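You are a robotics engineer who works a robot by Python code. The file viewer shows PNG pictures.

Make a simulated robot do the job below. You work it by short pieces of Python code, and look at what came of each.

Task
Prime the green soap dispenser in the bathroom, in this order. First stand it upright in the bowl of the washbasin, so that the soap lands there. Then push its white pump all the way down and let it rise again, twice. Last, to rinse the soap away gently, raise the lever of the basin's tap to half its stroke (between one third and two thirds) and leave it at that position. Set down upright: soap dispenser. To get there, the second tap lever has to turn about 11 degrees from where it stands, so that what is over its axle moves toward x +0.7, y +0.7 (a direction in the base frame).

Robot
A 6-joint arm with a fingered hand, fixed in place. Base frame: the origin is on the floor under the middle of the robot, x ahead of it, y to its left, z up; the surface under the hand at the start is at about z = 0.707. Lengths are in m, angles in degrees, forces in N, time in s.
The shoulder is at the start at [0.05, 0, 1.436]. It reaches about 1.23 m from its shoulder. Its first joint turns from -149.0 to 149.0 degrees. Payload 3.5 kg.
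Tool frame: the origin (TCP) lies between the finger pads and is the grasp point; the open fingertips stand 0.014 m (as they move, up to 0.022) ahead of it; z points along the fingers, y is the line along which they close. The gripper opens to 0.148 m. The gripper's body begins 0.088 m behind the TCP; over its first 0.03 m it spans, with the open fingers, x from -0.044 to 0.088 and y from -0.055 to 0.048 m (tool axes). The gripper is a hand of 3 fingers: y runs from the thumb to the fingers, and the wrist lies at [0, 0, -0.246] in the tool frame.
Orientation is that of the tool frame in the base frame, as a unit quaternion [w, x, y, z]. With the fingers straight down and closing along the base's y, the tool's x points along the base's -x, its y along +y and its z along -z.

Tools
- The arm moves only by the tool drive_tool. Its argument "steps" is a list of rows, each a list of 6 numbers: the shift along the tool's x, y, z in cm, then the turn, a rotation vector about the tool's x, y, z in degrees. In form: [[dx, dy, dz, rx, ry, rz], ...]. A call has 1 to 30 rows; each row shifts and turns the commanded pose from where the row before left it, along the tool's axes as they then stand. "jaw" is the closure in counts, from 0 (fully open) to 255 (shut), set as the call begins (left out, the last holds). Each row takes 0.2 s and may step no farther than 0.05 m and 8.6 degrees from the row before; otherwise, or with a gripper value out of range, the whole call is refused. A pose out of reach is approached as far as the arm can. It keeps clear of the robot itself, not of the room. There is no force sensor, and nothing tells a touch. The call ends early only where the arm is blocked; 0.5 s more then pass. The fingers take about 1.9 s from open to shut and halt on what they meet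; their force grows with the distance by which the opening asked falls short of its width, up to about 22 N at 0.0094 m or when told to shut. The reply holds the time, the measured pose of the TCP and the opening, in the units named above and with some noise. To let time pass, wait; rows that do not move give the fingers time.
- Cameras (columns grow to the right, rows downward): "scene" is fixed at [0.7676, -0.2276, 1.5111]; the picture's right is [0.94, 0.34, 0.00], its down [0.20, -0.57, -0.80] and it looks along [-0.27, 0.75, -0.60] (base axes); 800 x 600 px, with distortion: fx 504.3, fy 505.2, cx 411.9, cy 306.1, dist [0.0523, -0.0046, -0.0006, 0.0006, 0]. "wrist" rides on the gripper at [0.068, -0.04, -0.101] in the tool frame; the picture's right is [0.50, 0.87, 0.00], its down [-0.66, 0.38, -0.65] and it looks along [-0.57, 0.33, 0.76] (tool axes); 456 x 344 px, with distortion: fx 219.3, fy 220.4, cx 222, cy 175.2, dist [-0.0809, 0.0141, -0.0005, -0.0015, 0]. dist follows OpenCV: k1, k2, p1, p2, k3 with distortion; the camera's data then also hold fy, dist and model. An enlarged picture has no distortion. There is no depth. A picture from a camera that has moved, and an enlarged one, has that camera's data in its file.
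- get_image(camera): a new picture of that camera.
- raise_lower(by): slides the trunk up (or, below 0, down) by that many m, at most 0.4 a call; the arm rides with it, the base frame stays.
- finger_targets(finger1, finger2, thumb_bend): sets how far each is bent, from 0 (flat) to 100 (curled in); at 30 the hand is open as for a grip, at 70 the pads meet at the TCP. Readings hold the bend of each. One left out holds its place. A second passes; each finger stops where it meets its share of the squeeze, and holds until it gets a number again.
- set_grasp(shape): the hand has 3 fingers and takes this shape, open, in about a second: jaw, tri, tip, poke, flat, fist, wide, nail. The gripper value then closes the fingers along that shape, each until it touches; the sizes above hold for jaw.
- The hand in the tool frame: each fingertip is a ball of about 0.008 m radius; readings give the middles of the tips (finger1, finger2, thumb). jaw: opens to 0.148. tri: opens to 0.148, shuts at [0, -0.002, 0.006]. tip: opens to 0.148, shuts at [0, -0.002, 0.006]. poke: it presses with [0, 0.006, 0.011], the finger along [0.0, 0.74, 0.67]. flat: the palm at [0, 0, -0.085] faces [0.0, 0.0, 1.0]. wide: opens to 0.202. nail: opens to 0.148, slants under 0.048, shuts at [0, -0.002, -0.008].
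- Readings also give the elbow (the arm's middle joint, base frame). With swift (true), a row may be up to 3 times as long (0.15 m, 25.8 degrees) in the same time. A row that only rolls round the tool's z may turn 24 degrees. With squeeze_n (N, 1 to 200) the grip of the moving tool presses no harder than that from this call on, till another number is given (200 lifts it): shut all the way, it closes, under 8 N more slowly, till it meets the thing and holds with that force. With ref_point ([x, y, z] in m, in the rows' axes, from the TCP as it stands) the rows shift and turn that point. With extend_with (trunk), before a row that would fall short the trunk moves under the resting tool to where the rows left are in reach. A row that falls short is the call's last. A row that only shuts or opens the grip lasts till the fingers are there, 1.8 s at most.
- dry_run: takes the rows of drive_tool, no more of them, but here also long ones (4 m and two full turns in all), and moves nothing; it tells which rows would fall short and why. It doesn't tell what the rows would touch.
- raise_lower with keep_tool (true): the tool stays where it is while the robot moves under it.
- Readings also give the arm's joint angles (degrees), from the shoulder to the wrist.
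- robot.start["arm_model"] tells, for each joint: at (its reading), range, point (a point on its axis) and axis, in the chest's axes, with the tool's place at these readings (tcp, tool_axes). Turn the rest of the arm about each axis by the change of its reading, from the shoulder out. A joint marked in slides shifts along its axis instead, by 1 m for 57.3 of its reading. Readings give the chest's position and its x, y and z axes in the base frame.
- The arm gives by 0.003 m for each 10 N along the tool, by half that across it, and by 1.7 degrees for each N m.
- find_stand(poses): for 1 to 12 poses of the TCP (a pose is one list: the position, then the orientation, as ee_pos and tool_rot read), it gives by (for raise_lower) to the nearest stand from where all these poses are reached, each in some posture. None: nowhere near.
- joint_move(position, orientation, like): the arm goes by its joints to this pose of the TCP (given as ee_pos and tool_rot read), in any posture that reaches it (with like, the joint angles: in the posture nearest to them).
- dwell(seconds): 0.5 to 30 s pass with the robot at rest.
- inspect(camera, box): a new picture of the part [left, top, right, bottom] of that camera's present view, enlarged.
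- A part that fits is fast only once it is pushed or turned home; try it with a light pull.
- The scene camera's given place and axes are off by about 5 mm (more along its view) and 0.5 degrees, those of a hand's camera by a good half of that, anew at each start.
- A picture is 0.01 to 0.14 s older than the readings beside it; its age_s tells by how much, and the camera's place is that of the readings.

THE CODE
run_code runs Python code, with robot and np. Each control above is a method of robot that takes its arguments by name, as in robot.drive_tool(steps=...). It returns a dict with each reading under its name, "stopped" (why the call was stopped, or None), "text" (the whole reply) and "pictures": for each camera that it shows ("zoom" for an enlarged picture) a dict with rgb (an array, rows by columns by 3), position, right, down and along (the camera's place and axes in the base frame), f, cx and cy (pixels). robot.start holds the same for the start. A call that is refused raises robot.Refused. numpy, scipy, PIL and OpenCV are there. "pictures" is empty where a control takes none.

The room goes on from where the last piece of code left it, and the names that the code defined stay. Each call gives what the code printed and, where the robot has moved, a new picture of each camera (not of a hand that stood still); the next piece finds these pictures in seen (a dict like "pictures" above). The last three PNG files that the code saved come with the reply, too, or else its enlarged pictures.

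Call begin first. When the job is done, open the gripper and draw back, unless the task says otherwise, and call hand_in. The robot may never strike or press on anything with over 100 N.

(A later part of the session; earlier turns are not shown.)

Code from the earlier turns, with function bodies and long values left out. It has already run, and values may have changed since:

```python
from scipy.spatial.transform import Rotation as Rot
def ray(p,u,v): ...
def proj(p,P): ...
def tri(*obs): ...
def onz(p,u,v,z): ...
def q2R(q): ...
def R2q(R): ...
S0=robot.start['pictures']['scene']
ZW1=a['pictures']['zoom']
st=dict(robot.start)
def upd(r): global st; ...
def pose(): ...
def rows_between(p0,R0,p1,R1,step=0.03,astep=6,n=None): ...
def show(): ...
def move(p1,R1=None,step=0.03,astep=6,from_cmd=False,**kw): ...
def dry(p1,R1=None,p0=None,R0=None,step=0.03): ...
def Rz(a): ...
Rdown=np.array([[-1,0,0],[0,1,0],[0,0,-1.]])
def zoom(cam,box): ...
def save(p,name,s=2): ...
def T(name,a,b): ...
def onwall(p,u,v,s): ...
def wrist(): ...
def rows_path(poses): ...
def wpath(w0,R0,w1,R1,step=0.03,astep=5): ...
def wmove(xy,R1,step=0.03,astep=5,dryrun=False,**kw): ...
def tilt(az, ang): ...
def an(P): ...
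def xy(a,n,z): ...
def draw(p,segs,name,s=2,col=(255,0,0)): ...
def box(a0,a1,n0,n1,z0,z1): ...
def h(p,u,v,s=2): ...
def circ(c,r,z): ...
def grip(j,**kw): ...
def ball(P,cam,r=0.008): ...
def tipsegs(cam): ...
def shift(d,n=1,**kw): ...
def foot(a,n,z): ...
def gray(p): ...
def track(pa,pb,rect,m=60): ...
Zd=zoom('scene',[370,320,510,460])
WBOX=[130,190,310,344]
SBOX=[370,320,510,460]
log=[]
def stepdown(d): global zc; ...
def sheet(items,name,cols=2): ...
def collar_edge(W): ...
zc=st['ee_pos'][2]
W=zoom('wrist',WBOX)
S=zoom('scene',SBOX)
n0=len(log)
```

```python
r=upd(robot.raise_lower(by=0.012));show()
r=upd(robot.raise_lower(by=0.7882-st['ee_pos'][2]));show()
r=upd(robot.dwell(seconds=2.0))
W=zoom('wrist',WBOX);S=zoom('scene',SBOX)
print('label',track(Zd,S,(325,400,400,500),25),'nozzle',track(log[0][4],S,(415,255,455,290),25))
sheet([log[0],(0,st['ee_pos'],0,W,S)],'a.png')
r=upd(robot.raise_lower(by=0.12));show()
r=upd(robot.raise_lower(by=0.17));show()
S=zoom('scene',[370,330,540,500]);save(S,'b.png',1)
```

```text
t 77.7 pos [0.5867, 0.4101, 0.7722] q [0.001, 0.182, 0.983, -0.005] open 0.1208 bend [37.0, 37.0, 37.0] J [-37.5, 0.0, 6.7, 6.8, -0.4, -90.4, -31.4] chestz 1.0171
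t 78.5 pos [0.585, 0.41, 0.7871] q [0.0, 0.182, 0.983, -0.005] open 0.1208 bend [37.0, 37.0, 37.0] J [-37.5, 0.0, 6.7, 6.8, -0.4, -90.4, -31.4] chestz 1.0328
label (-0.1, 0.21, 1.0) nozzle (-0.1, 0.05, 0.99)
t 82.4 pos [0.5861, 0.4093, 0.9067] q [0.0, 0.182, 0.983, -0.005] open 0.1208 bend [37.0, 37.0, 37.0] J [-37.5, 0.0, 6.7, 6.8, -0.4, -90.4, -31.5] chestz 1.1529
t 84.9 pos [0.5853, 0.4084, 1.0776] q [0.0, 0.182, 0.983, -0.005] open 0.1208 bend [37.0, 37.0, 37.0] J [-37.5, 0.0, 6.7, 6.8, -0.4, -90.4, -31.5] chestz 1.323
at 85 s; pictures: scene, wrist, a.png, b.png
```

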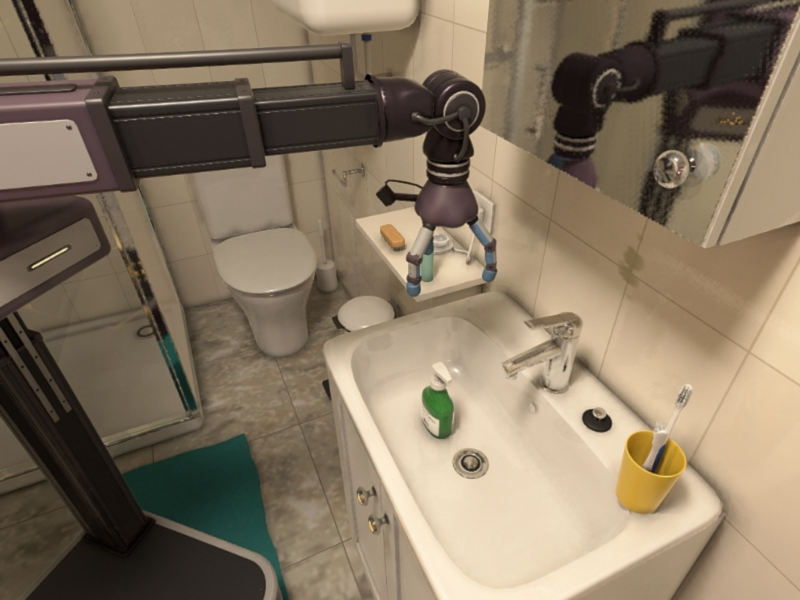

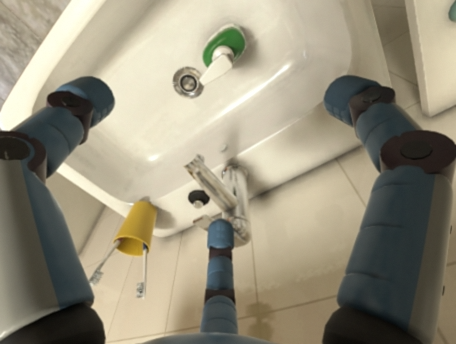

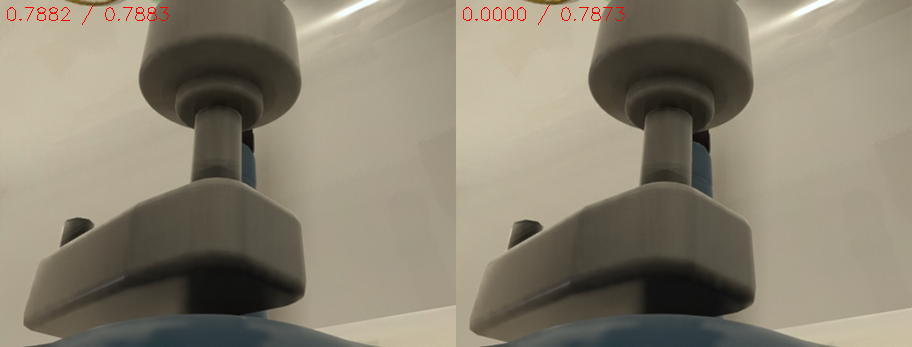

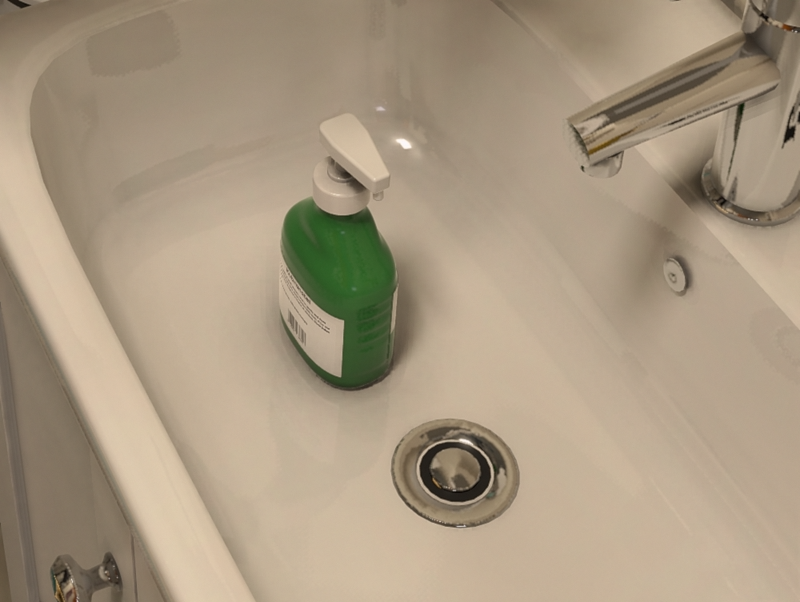

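```python
TBOX=[500,290,610,375]
TS0=zoom('scene',TBOX);save(TS0,'a.png',1)
r=grip(0)
r=wmove(xy(0.17,0.68,0)[:2],Rz(-15)@Rdown)
def zoomat(cam,P,half):
    p=robot.get_image(camera=cam)['pictures'][cam];u,v=proj(p,np.array(P))[0]
    H,Wd_=p['rgb'].shape[:2]
    b=[int(max(0,u-half*1.33)),int(max(0,v-half)),int(min(Wd_,u+half*1.33)),int(min(H,v+half))]
    return zoom(cam,b)
r=upd(robot.raise_lower(by=0.04));show()
TW1=zoomat('wrist',xy(0.229,0.84,1.0),50);save(TW1,'b.png')
```

```text
t 86.2 pos [0.5853, 0.4084, 1.0777] q [0.0, 0.182, 0.983, -0.005] open 0.1479 bend [30.0, 30.0, 30.0] J [-37.5, 0.0, 6.7, 6.8, -0.4, -90.4, -31.5] chestz 1.3231
[[0.0712, 0.0408, 0.0063], [-0.0715, 0.0411, 0.0058], [0.0006, -0.0819, 0.006]]
t 87.4 pos [0.6016, 0.3626, 1.077] q [-0.002, 0.132, 0.991, 0.0] open 0.1479 bend [30.0, 30.0, 30.0] J [-33.2, 0.0, 6.3, 6.4, 0.1, -90.2, -41.7] chestz 1.3231
t 88.5 pos [0.6014, 0.3615, 1.1173] q [-0.002, 0.132, 0.991, -0.001] open 0.1479 bend [30.0, 30.0, 30.0] J [-33.2, 0.0, 6.3, 6.4, 0.0, -90.2, -41.6] chestz 1.3616
at 88 s; pictures: scene, wrist, a.png, b.png
```

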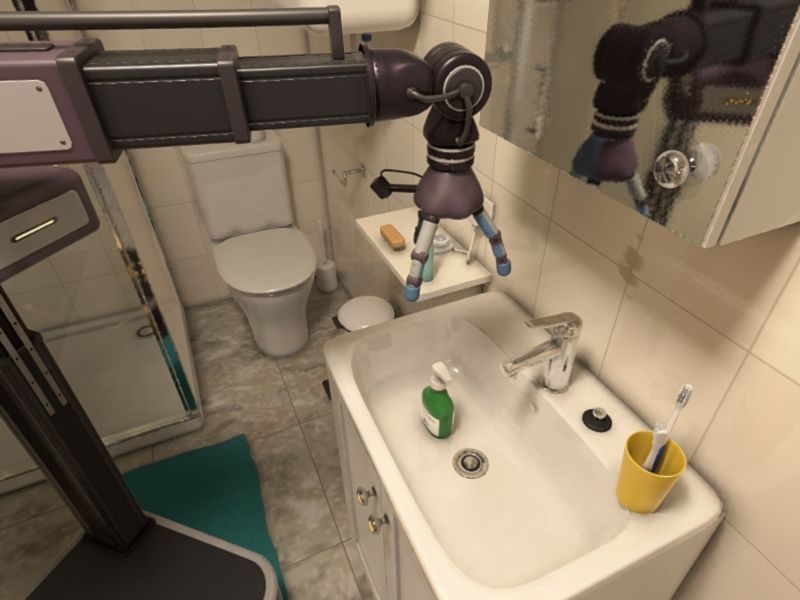

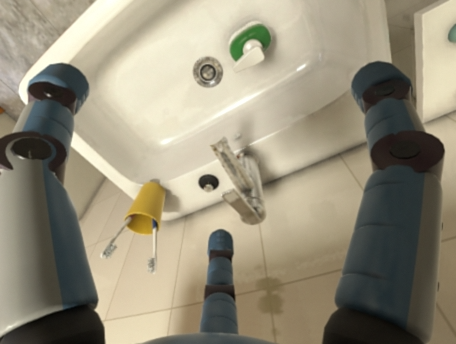

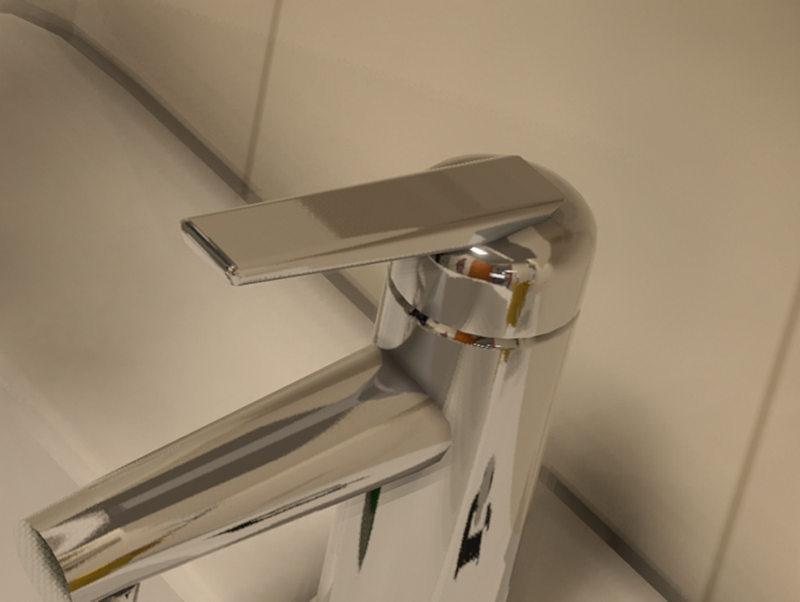

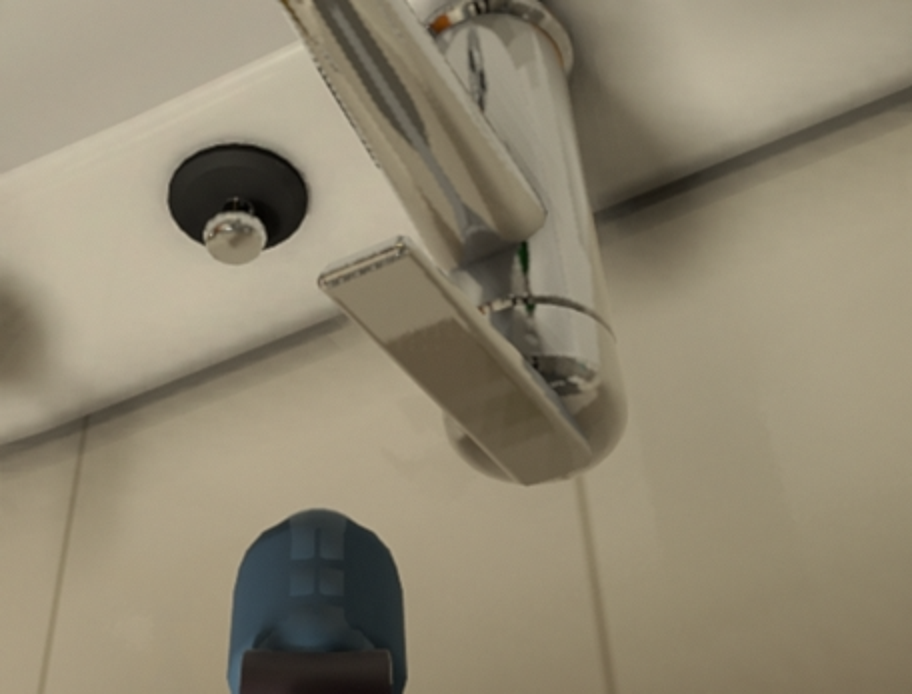

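```python
C0={}
for nm,s,w,w1 in [('FF',(186,218),(408,250),(183,189)),('FN',(236,268),(324,288),(149,198)),('BF',(520,155),(592,463),(248,299)),('BN',(563,199),(527,486),(222,306))]:
    X,e=tri((TS0,*s),h(TW1,*w));C0[nm]=X
    X2,e2=tri((ZW1,*w1),h(TW1,*w))
    print(nm,an(X),e,'| wrist only',an(X2),e2)
F=an((C0['FF']+C0['FN'])/2);B_=an((C0['BF']+C0['BN'])/2)
print(F,B_,np.linalg.norm(F-B_),np.degrees(np.arctan2(F[2]-B_[2],B_[1]-F[1])))
RT=tilt(45,80)@Rz(-45)@Rdown
print(RT)
wmove(xy(0.229,0.46,0)[:2],RT,dryrun=True)
```

```text
FF [0.2197 0.8012 1.013 ] [0.0033, 0.0033] | wrist only [0.2169 0.7935 1.0164] [0.0004, 0.0004]
FN [0.239  0.8009 1.0137] [0.0028, 0.0028] | wrist only [0.2358 0.7941 1.0169] [0.0006, 0.0006]
BF [0.2204 0.8975 1.    ] [0.0023, 0.0023] | wrist only [0.2183 0.8906 1.0022] [0.0007, 0.0007]
BN [0.2375 0.8962 1.0004] [0.0016, 0.0016] | wrist only [0.2373 0.8954 0.9989] [0.0005, 0.0005]
[0.2294 0.8011 1.0133] [0.2289 0.8969 1.0002] 0.0966938182357881 7.808355445439635
[[-0.7071  0.1228  0.6964]
 [ 0.7071  0.1228  0.6964]
 [ 0.      0.9848 -0.1736]]
20 every row is in reach
fingertips at the last pose, as now bent (base frame): [[0.617, 0.395, 1.36], [0.717, 0.294, 1.361], [0.653, 0.329, 1.239]]
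at 88 s; pictures: scene, wrist
```

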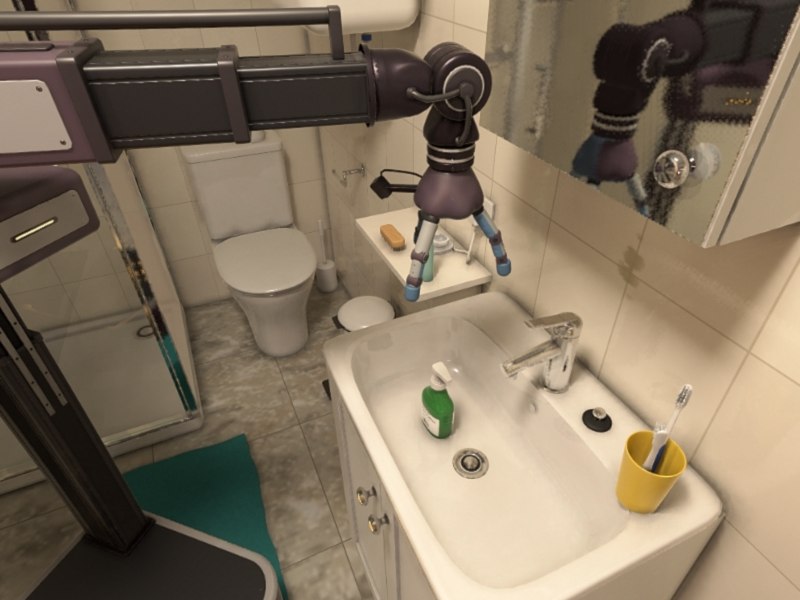

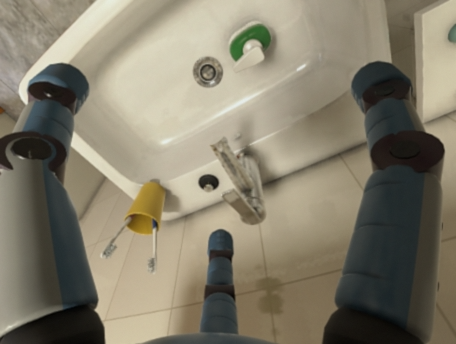

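```python
r=grip(110)
r=wmove(xy(0.228,0.47,0)[:2],Rz(-45)@Rdown)
r=wmove(xy(0.228,0.47,0)[:2],RT)
r=upd(robot.raise_lower(by=1.08-st['chest position'][2]));show()
def thumb():
    p,R=pose();return p+R@np.array(st['fingertips'][2])
print('thumb',an(thumb()))
TW2=zoomat('wrist',xy(0.229,0.83,1.0),70);draw(TW2,[[C0['FF'],C0['FN'],C0['BN'],C0['BF'],C0['FF']]]+tipsegs(TW2),'b.png')
```

```text
t 90.5 pos [0.6015, 0.3615, 1.1173] q [-0.002, 0.132, 0.991, -0.001] open 0.085 bend [48.0, 48.0, 46.0] J [-33.2, 0.0, 6.3, 6.4, 0.0, -90.2, -41.6] chestz 1.3616
[[0.0427, 0.0249, 0.0061], [-0.0427, 0.0254, 0.0057], [-0.0005, -0.0522, 0.0057]]
t 92.8 pos [0.4941, 0.1705, 1.1179] q [0.005, 0.381, 0.925, 0.0] open 0.0845 bend [47.0, 47.0, 47.0] J [-21.1, 0.0, 0.9, 1.0, -0.4, -89.7, -24.1] chestz 1.3642
t 96.7 pos [0.6657, 0.3399, 1.32] q [0.243, 0.294, 0.708, 0.594] open 0.0846 bend [47.0, 47.0, 47.0] J [-20.8, 0.0, 1.0, 1.1, 66.5, -26.3, -68.5] chestz 1.3642
t 100.3 pos [0.6668, 0.3428, 1.0358] q [0.243, 0.294, 0.708, 0.594] open 0.0846 bend [47.0, 47.0, 47.0] J [-20.9, 0.0, 1.0, 1.1, 66.5, -26.3, -68.5] chestz 1.0792
thumb [0.2287 0.711  0.9856]
at 100 s; pictures: scene, wrist, b.png
```

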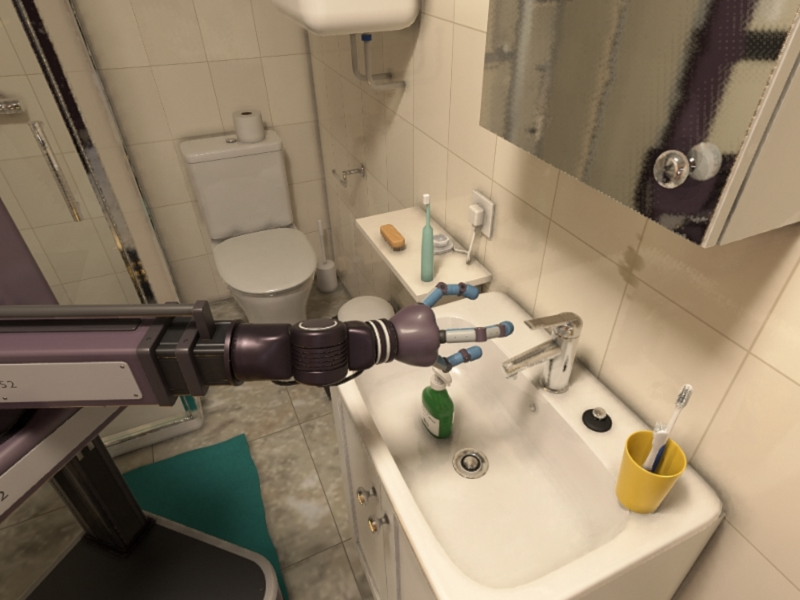

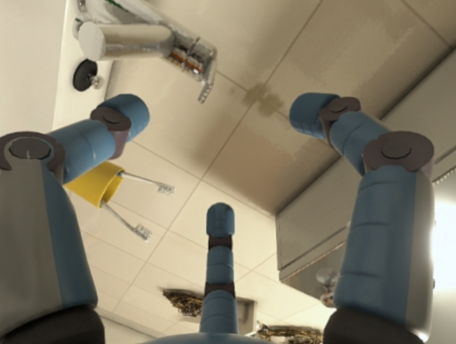

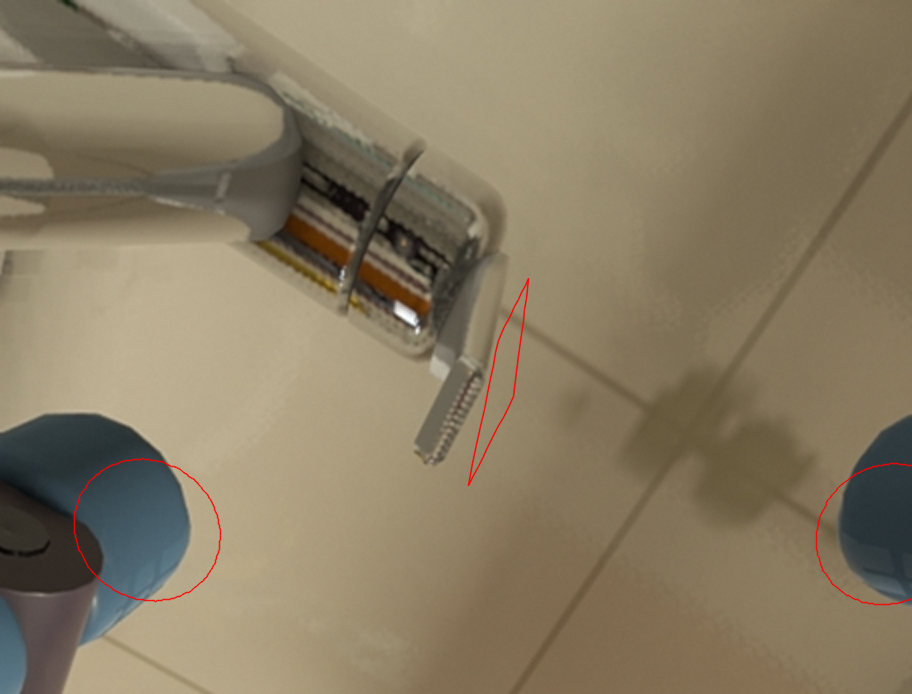

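```python
def fix(p):
    q=dict(p);q['position']=p['position']+0.0023*p['right']+0.0025*p['down'];return q
C1={}
for nm,w,w1,w2 in [('FF',(408,250),(183,189),(482,374)),('FN',(324,288),(149,198),(434,464)),('BF',(592,463),(248,299),(506,257))]:
    X,e=tri((fix(ZW1),*w1),h(fix(TW1),*w),h(fix(TW2),*w2));C1[nm]=X;print(nm,an(X),e)
X,e=tri((fix(ZW1),222,306),h(fix(TW1),527,486));print(an(X),e)
print('underside corners',[an(onwall(fix(TW2),(u+.5)/2-.5,(v+.5)/2-.5,an(C1['FF'])[1]*2**.5)) for u,v in [(463,358),(414,452)]])
print('spout top', [an(onwall(fix(TW2),(u+.5)/2-.5,(v+.5)/2-.5,n*2**.5)) for u,v,n in [(300,150,0.87)]])
```

```text
FF [0.2199 0.8028 1.0091] [0.0013, 0.0012, 0.0008]
FN [0.24   0.8038 1.0089] [0.0015, 0.0014, 0.0012]
BF [0.2206 0.9024 0.9954] [0.0013, 0.0014, 0.0003]
[0.2359 0.8979 1.0006] [0.0008, 0.0008]
underside corners [array([0.2201, 0.8028, 1.0046]), array([0.241 , 0.8028, 1.0044])]
spout top [array([0.2204, 0.87  , 0.9457])]
at 100 s; pictures: none, as the robot has not moved
```

```python
r=upd(robot.raise_lower(by=-0.003));show()
w=an(wrist());t=an(thumb());print(w,t)
r=wmove(xy(w[0]+0.230-t[0],w[1]+0.785-t[1],0)[:2],RT,step=0.015)
print('thumb',an(thumb()))
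Wt=zoom('wrist',[60,20,260,170]);save(Wt,'b.png')
St=zoom('scene',[470,270,610,385]);save(St,'a.png',1)
```

```text
t 101.0 pos [0.6665, 0.3401, 1.0333] q [0.242, 0.294, 0.71, 0.592] open 0.0846 bend [47.0, 47.0, 47.0] J [-20.8, 0.0, 1.0, 1.1, 66.2, -26.5, -68.1] chestz 1.0771
[0.2319 0.4699 1.078 ] [0.2305 0.7086 0.9831]
t 102.8 pos [0.721, 0.3952, 1.0357] q [0.248, 0.294, 0.705, 0.595] open 0.0846 bend [47.0, 47.0, 47.0] J [-24.2, 0.0, 3.0, 3.1, 64.4, -22.6, -66.2] chestz 1.0752
thumb [0.2303 0.7868 0.9855]
at 103 s; pictures: scene, wrist, b.png, a.png
```

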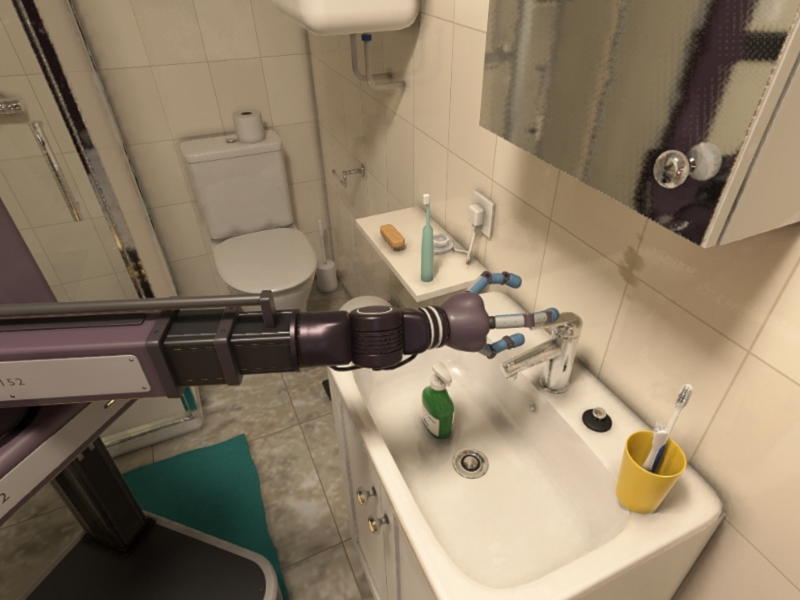

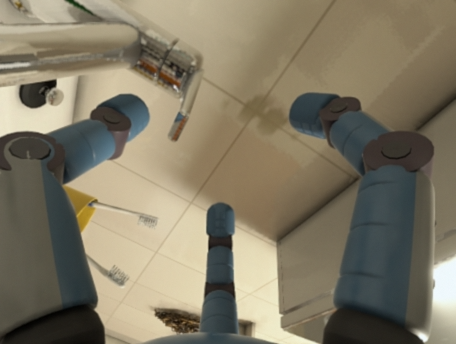

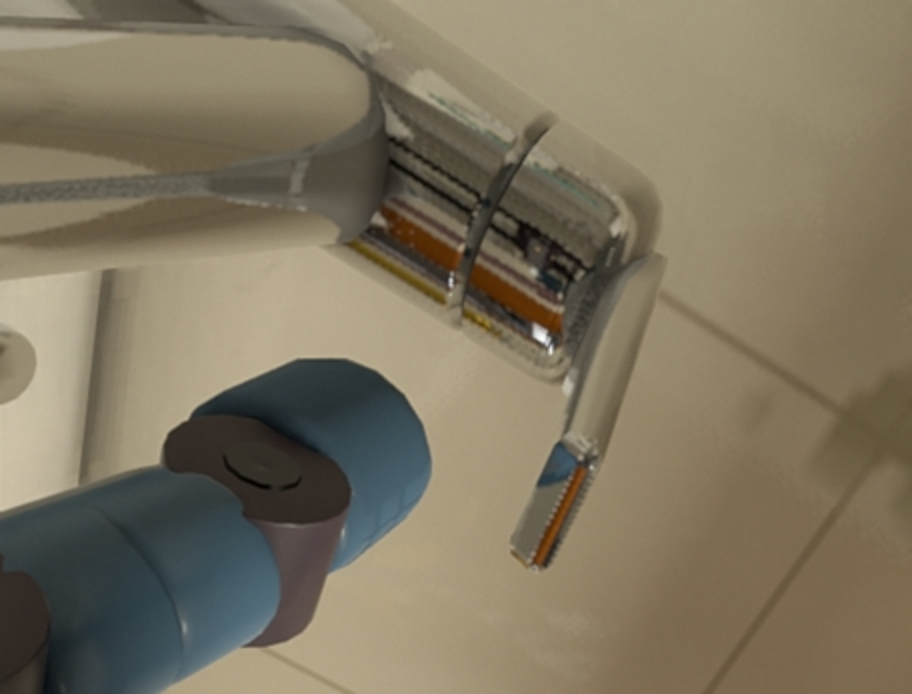

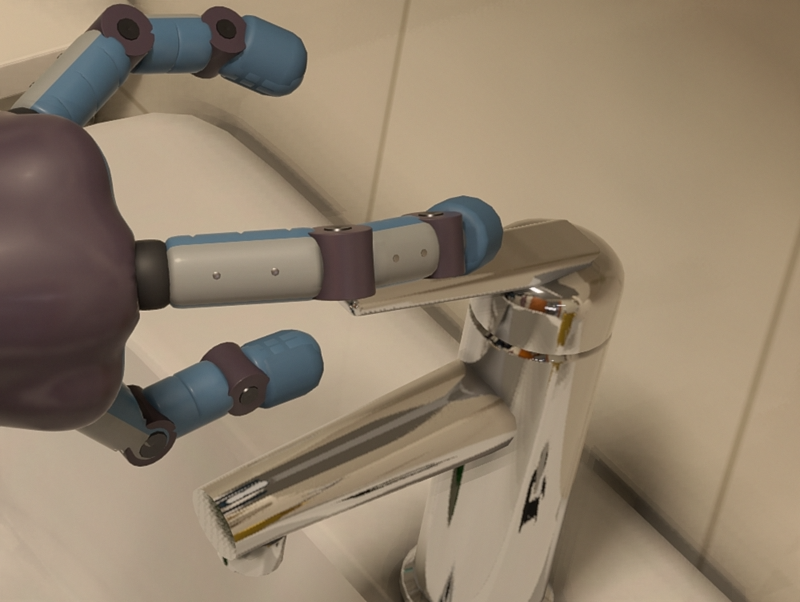

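```python
w=an(wrist());t=an(thumb());print(w,t)
r=wmove(xy(w[0]+0.230-t[0],w[1]+0.821-t[1],0)[:2],RT,step=0.009)
print('thumb',an(thumb()))
LB=[60,20,260,170]
L0=zoom('wrist',LB);draw(L0,[[C1['FF']-0.0023*L0['right']-0.0025*L0['down']],[C1['FN']-0.0023*L0['right']-0.0025*L0['down']]],'b.png')
St0=zoom('scene',[470,270,610,385]);save(St0,'a.png',1)
```

```text
[0.2293 0.5468 1.0771] [0.2303 0.7868 0.9855]
t 104.1 pos [0.7438, 0.4208, 1.0349] q [0.247, 0.293, 0.707, 0.594] open 0.0846 bend [47.0, 47.0, 47.0] J [-25.5, 0.0, 3.9, 4.0, 62.4, -21.6, -64.1] chestz 1.0752
thumb [0.2284 0.8208 0.9847]
at 104 s; pictures: scene, wrist, b.png, a.png
```

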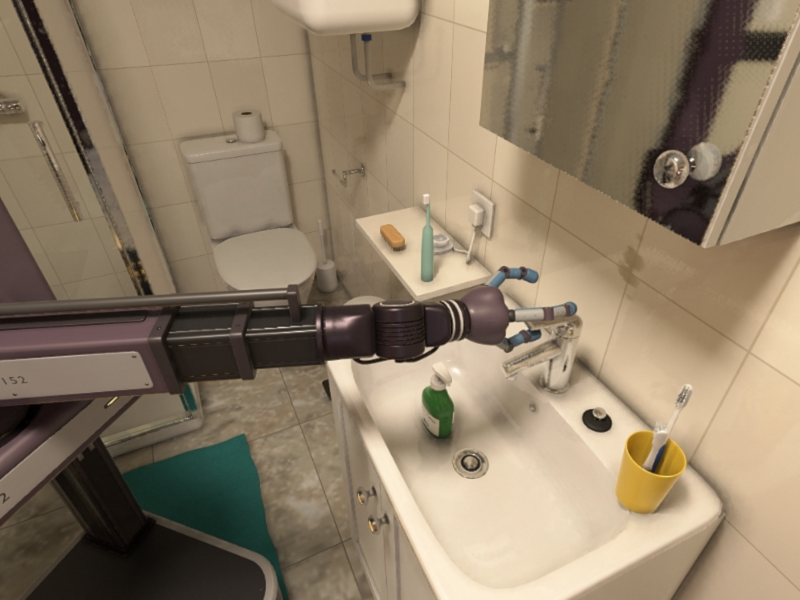

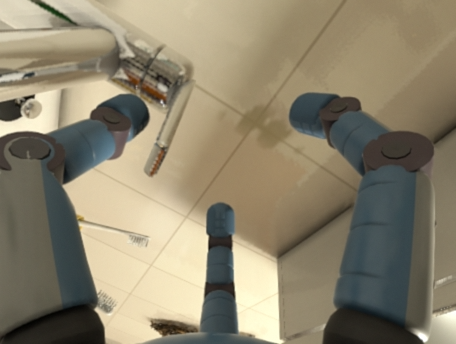

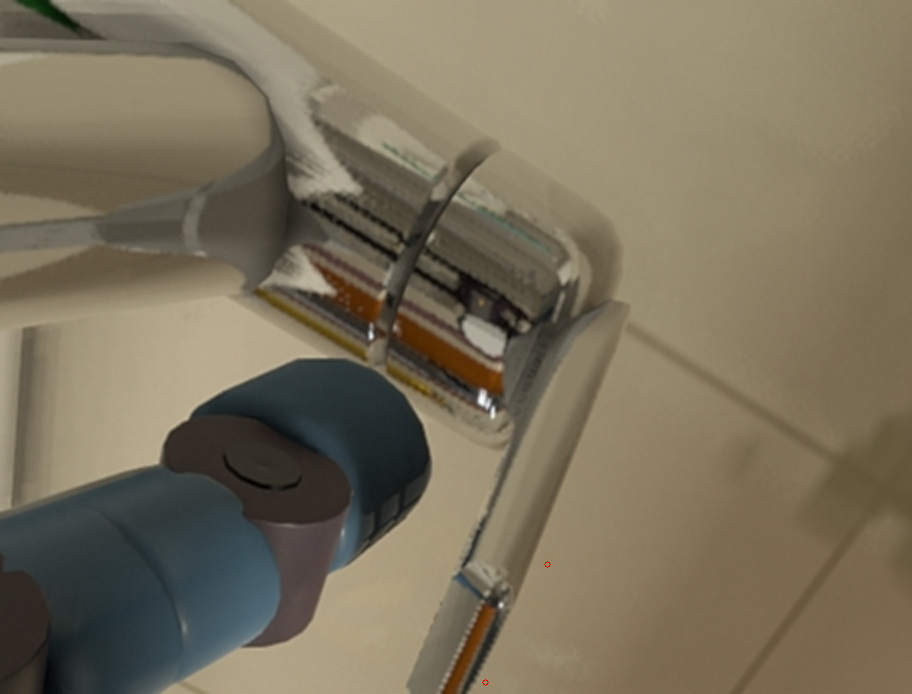

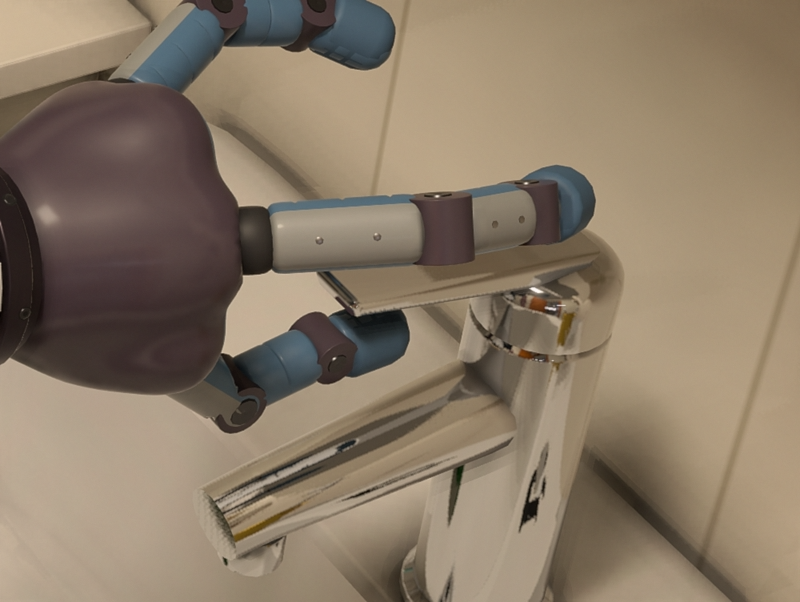

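```python
# lever outline as the scene camera sees it (corners put on its own rays)
def ona(p,u,v,a):
    o,d=ray(p,u,v);t=(a*2**.5-o[0]+o[1])/(d[0]-d[1]);return o+t*d
CS={k:ona(TS0,*uv,a) for k,uv,a in [('FF',(186,218),0.221),('FN',(236,268),0.2405),('BN',(563,199),0.2385),('BF',(520,155),0.2215)]}
print({k:an(v) for k,v in CS.items()})
PIV=(CS['BN']+CS['BF'])/2+xy(0,-0.004,-0.02)
AX=np.array([-1,1,0])/2**.5
def lever(ang,piv=None):
    piv=PIV if piv is None else piv
    R=Rot.from_rotvec(AX*np.radians(ang)).as_matrix()
    return [piv+R@(CS[k]-piv) for k in ('FF','FN','BN','BF','FF')]
print(an(lever(11)[1]))
for d in (0.006,0.005,0.004):
    r=upd(robot.raise_lower(by=d));show();print('thumb',an(thumb()))
St=zoom('scene',TBOX);draw(St,[lever(0),lever(11)],'a.png',1)
L1=zoom('wrist',[60,20,280,190]);save(L1,'b.png')
```

```text
{'FF': array([0.221 , 0.8025, 1.0166]), 'FN': array([0.2405, 0.8017, 1.0172]), 'BN': array([0.2385, 0.8959, 1.003 ]), 'BF': array([0.2215, 0.8975, 1.0032])}
[0.2405 0.8099 1.0339]
t 104.9 pos [0.744, 0.4201, 1.0391] q [0.248, 0.292, 0.707, 0.595] open 0.0846 bend [47.0, 47.0, 47.0] J [-25.5, 0.0, 3.9, 4.0, 62.8, -21.5, -64.5] chestz 1.0815
thumb [0.2291 0.8206 0.9889]
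t 105.9 pos [0.7449, 0.4194, 1.0448] q [0.249, 0.293, 0.705, 0.596] open 0.0859 bend [47.0, 47.0, 46.0] J [-25.5, 0.0, 3.9, 4.0, 63.1, -21.4, -64.8] chestz 1.0849
thumb [0.2298 0.821  0.9922]
t 106.7 pos [0.7434, 0.4187, 1.0479] q [0.247, 0.295, 0.705, 0.595] open 0.084 bend [47.0, 47.0, 47.0] J [-25.4, 0.0, 3.9, 4.0, 62.7, -21.6, -64.4] chestz 1.0916
thumb [0.2297 0.819  0.9972]
at 107 s; pictures: scene, wrist, a.png, b.png
```

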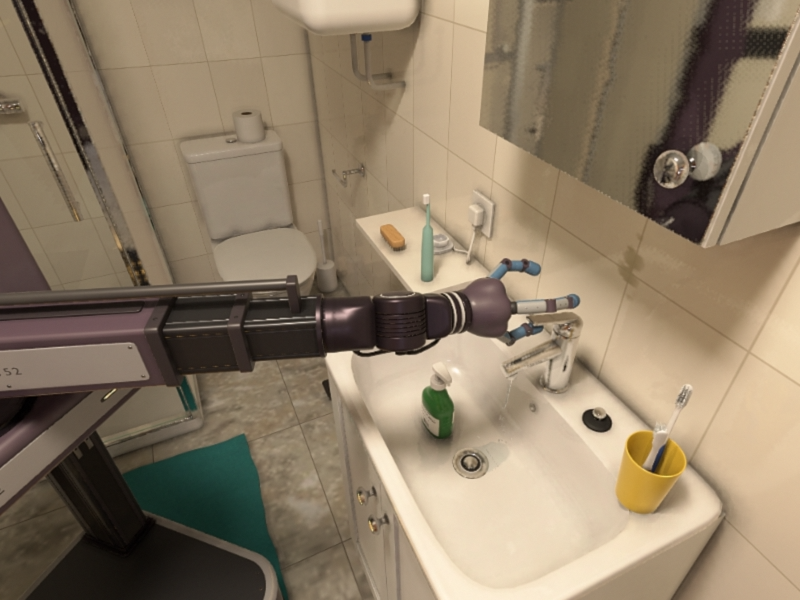

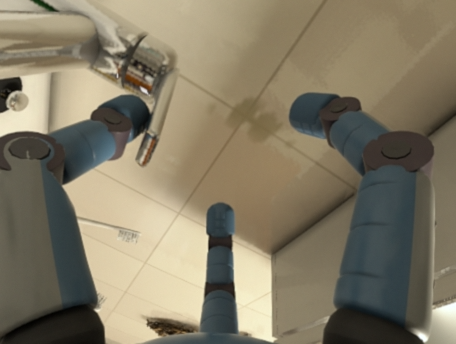

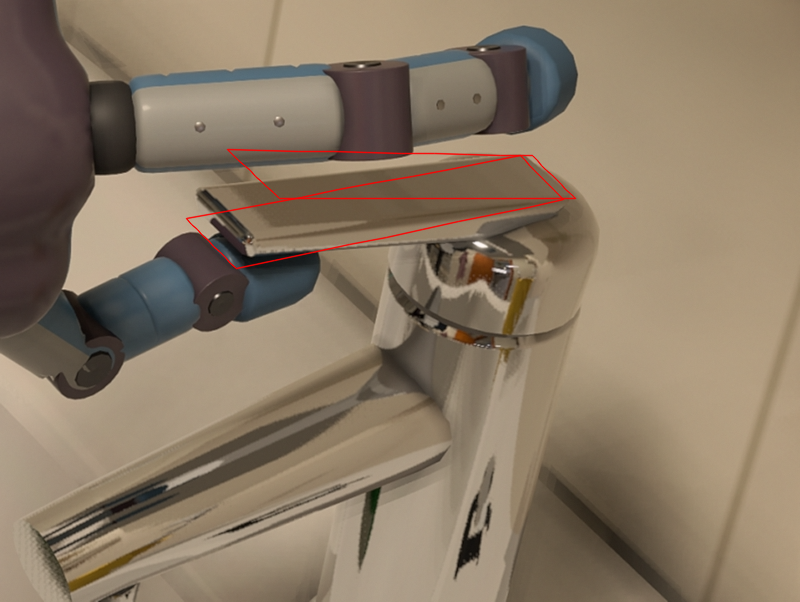

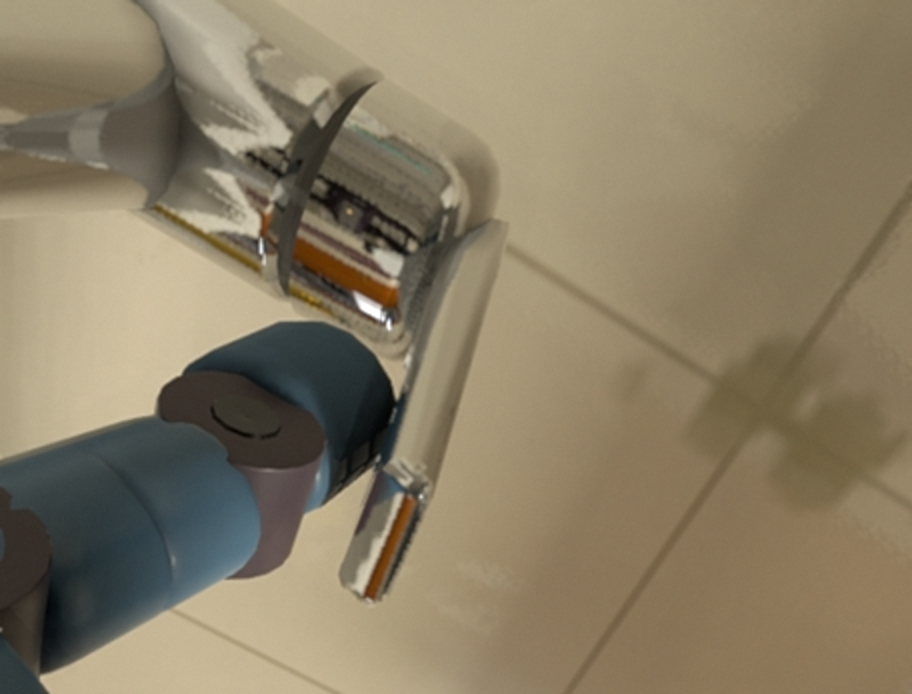

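```python
for d in (0.004,0.003):
    r=upd(robot.raise_lower(by=d));show();print('thumb',an(thumb()))
St=zoom('scene',TBOX);draw(St,[lever(11)],'a.png',1);save(St,'b.png',1)
```

```text
t 110.7 pos [0.7443, 0.4209, 1.0525] q [0.248, 0.293, 0.706, 0.596] open 0.0851 bend [47.0, 47.0, 47.0] J [-25.5, 0.0, 3.9, 4.0, 62.9, -21.5, -64.6] chestz 1.093
thumb [0.2287 0.8215 1.0017]
t 111.6 pos [0.745, 0.4199, 1.0547] q [0.249, 0.293, 0.706, 0.595] open 0.0841 bend [47.0, 47.0, 47.0] J [-25.5, 0.0, 3.9, 4.0, 62.4, -21.6, -64.1] chestz 1.0979
thumb [0.2299 0.8211 1.0046]
at 112 s; pictures: scene, wrist, a.png, b.png
```

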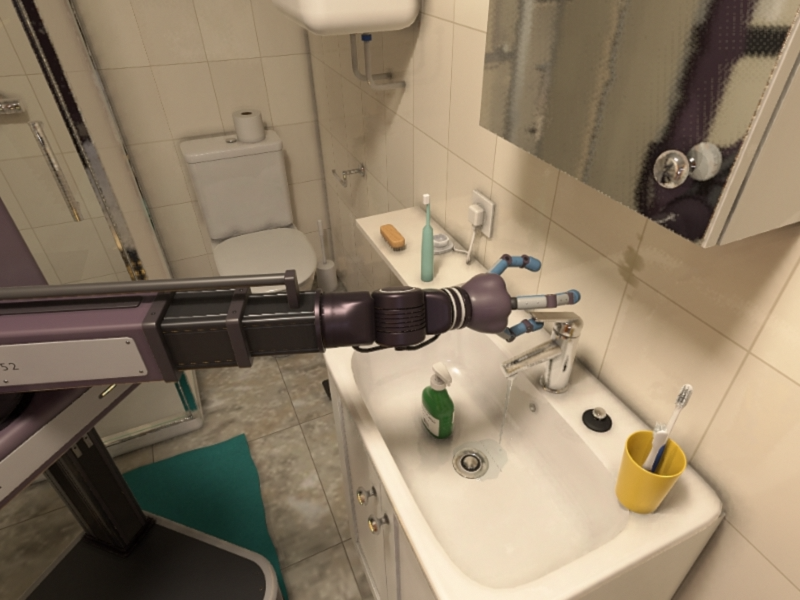

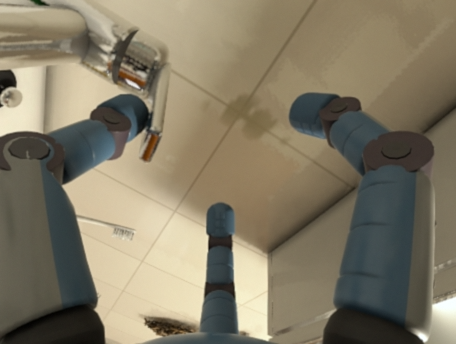

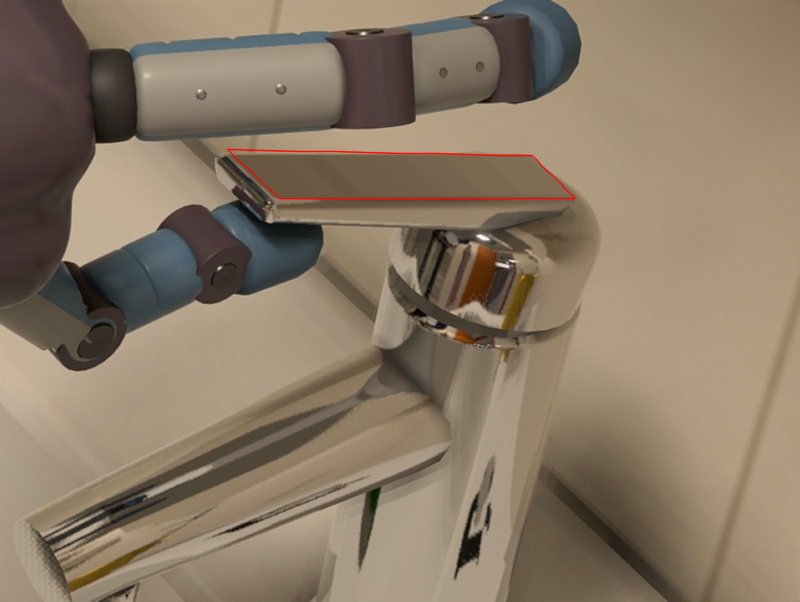

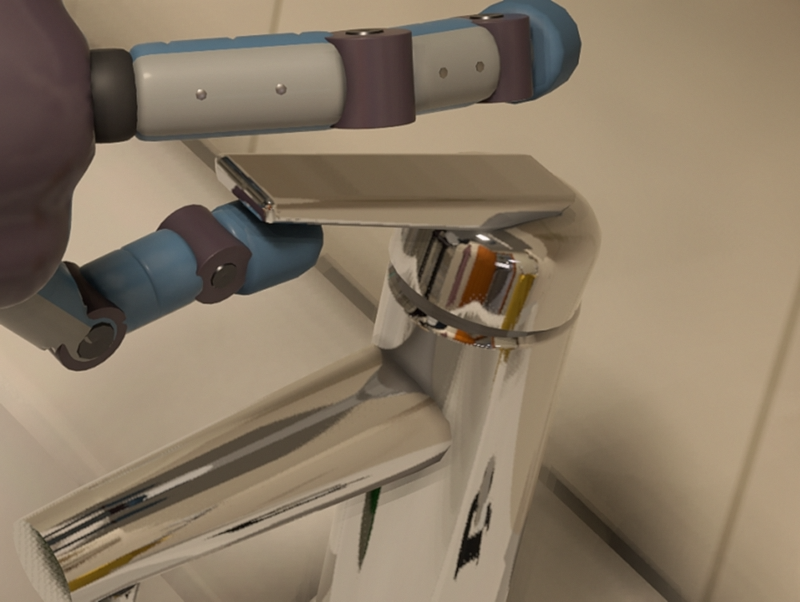

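```python
r=upd(robot.raise_lower(by=0.001));show()
r=upd(robot.raise_lower(by=-0.012));show()
w=an(wrist())
r=wmove(xy(w[0],0.48,0)[:2],RT,step=0.015)
St=zoom('scene',TBOX);draw(St,[lever(11),lever(7.3),lever(14.7)],'a.png',1);save(St,'b.png',1)
```

```text
t 115.2 pos [0.7453, 0.42, 1.0551] q [0.248, 0.294, 0.705, 0.595] open 0.0843 bend [47.0, 47.0, 47.0] J [-25.5, 0.0, 3.9, 4.0, 62.6, -21.6, -64.3] chestz 1.0979
t 116.0 pos [0.7449, 0.4199, 1.0454] q [0.249, 0.293, 0.706, 0.595] open 0.0835 bend [47.0, 47.0, 47.0] J [-25.5, 0.0, 3.9, 4.0, 62.6, -21.5, -64.3] chestz 1.0874
t 117.8 pos [0.6731, 0.3491, 1.0431] q [0.243, 0.293, 0.709, 0.594] open 0.0837 bend [47.0, 47.0, 47.0] J [-21.3, 0.0, 1.3, 1.4, 66.4, -25.9, -68.3] chestz 1.0874
at 118 s; pictures: scene, wrist, a.png, b.png
```

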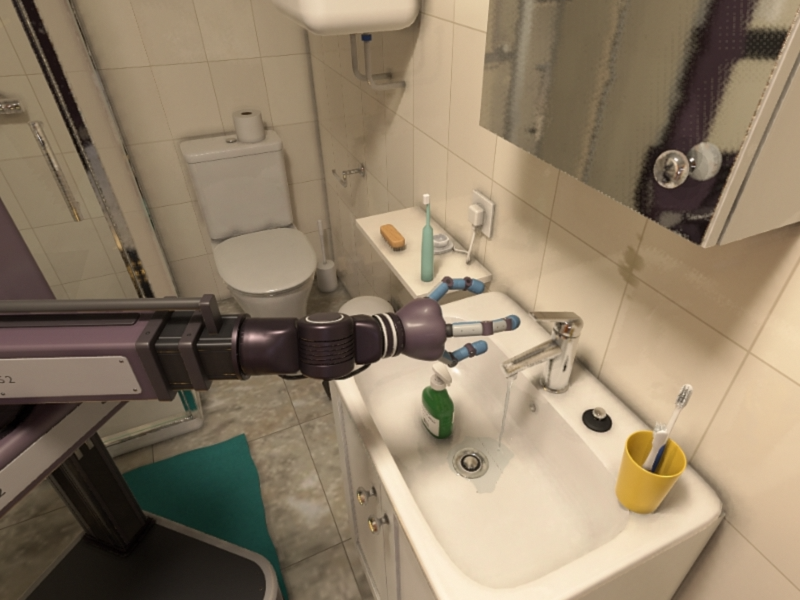

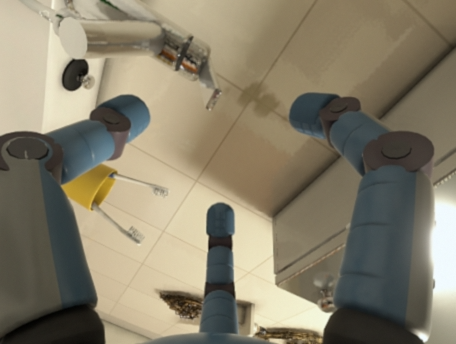

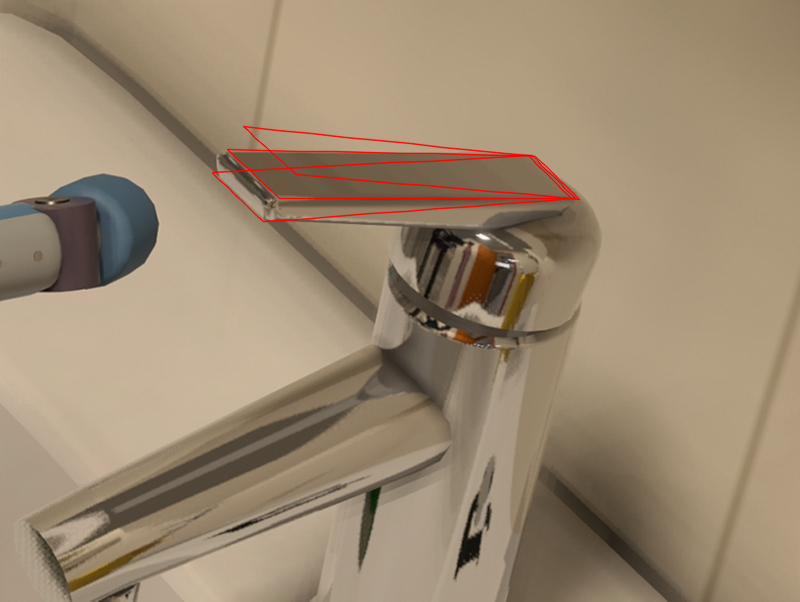

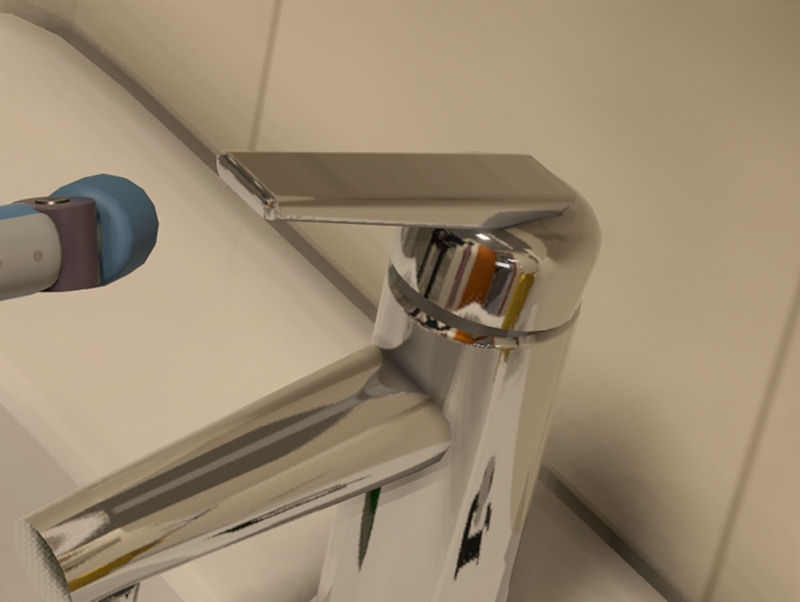

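```python
r=upd(robot.raise_lower(by=0.12));show()
r=grip(0,squeeze_n=200)
r=wmove(xy(0.2,0.46,0)[:2],tilt(45,35)@Rz(-45)@Rdown)
r=upd(robot.raise_lower(by=0.15));show()
r=upd(robot.dwell(seconds=5))
St2=zoom('scene',TBOX);print('lever drift px',track(St,St2,(205,140,330,230),20))
draw(St2,[lever(11)],'a.png',1)
S2=zoom('scene',[380,300,620,500]);save(S2,'b.png',1)
Sf=robot.get_image(camera='scene')['pictures']['scene']
for nm,rc in [('brush',(378,222,408,252)),('toothbrush',(419,238,437,284)),('cup',(615,430,688,515)),('plug',(580,405,614,434))]:
    print(nm,track(S0,Sf,rc,10))
```

```text
t 122.5 pos [0.6714, 0.3487, 1.1636] q [0.243, 0.292, 0.709, 0.594] open 0.0837 bend [47.0, 47.0, 47.0] J [-21.4, 0.0, 1.2, 1.4, 66.2, -25.9, -68.1] chestz 1.2071
t 123.9 pos [0.6714, 0.3487, 1.1638] q [0.243, 0.292, 0.709, 0.594] open 0.1466 bend [30.0, 30.0, 31.0] J [-21.4, 0.0, 1.2, 1.4, 66.2, -25.9, -68.2] chestz 1.2072
[[0.0714, 0.0411, 0.0057], [-0.0705, 0.0416, 0.0053], [-0.0005, -0.0817, 0.0053]]
t 126.3 pos [0.5662, 0.285, 1.0065] q [0.113, 0.366, 0.881, 0.278] open 0.1466 bend [30.0, 30.0, 31.0] J [-23.8, 0.0, 0.5, 0.6, 14.4, -57.8, -25.3] chestz 1.207
t 128.6 pos [0.5667, 0.2843, 1.1558] q [0.114, 0.366, 0.881, 0.279] open 0.1466 bend [30.0, 30.0, 31.0] J [-23.7, 0.0, 0.4, 0.5, 14.5, -57.8, -25.4] chestz 1.3563
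lever drift px (0.0, 0.01, 1.0)
brush (0.08, 0.46, 0.6)
toothbrush (-0.03, -10.0, 0.35)
cup (-0.01, -0.0, 1.0)
plug (0.0, 0.0, 1.0)
at 134 s; pictures: scene, wrist, a.png, b.png
```

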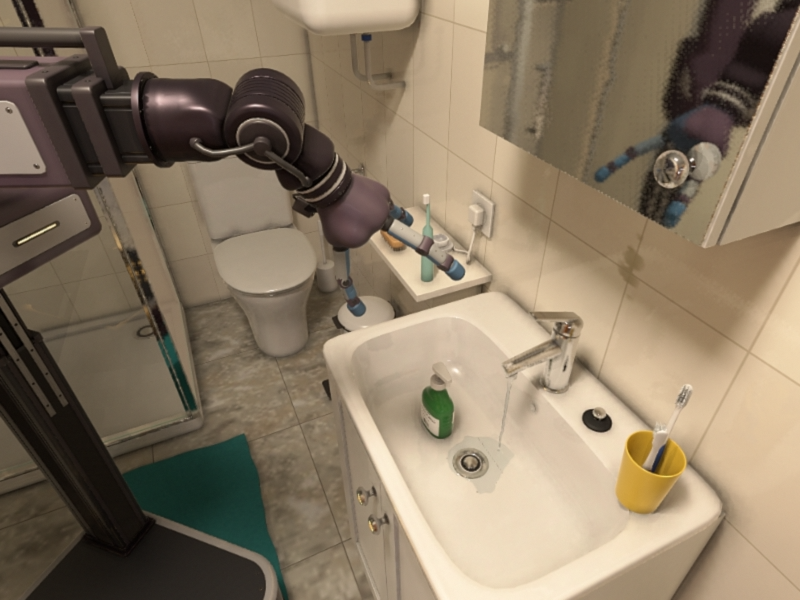

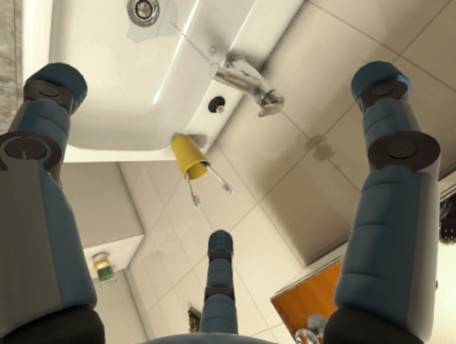

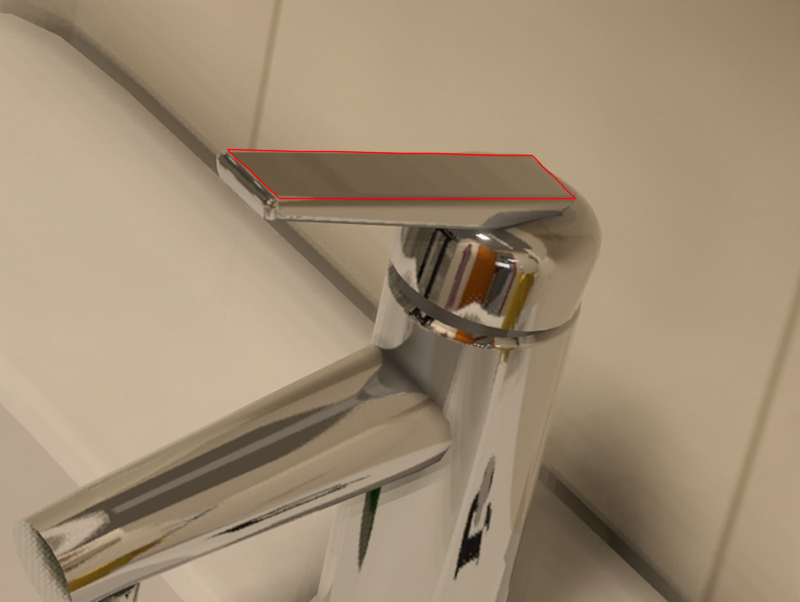

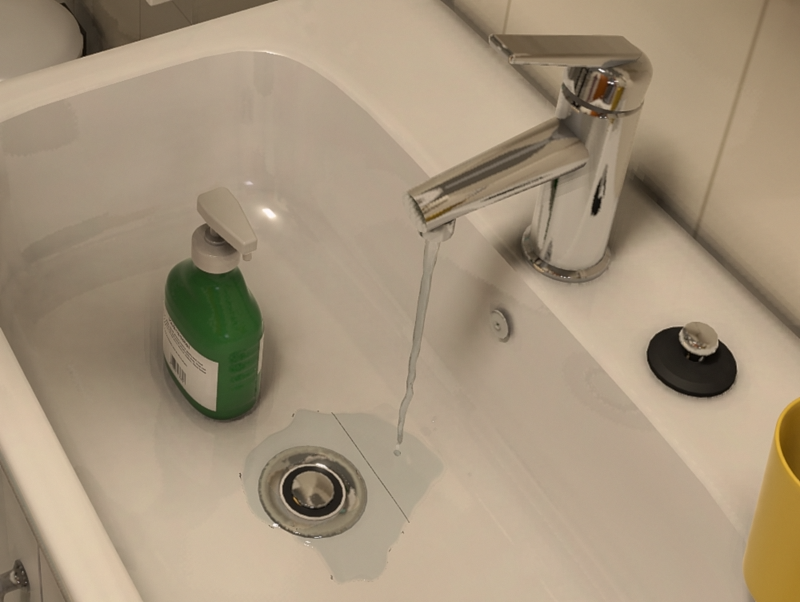

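Request:
hand_in()

```text
Handed in.
```

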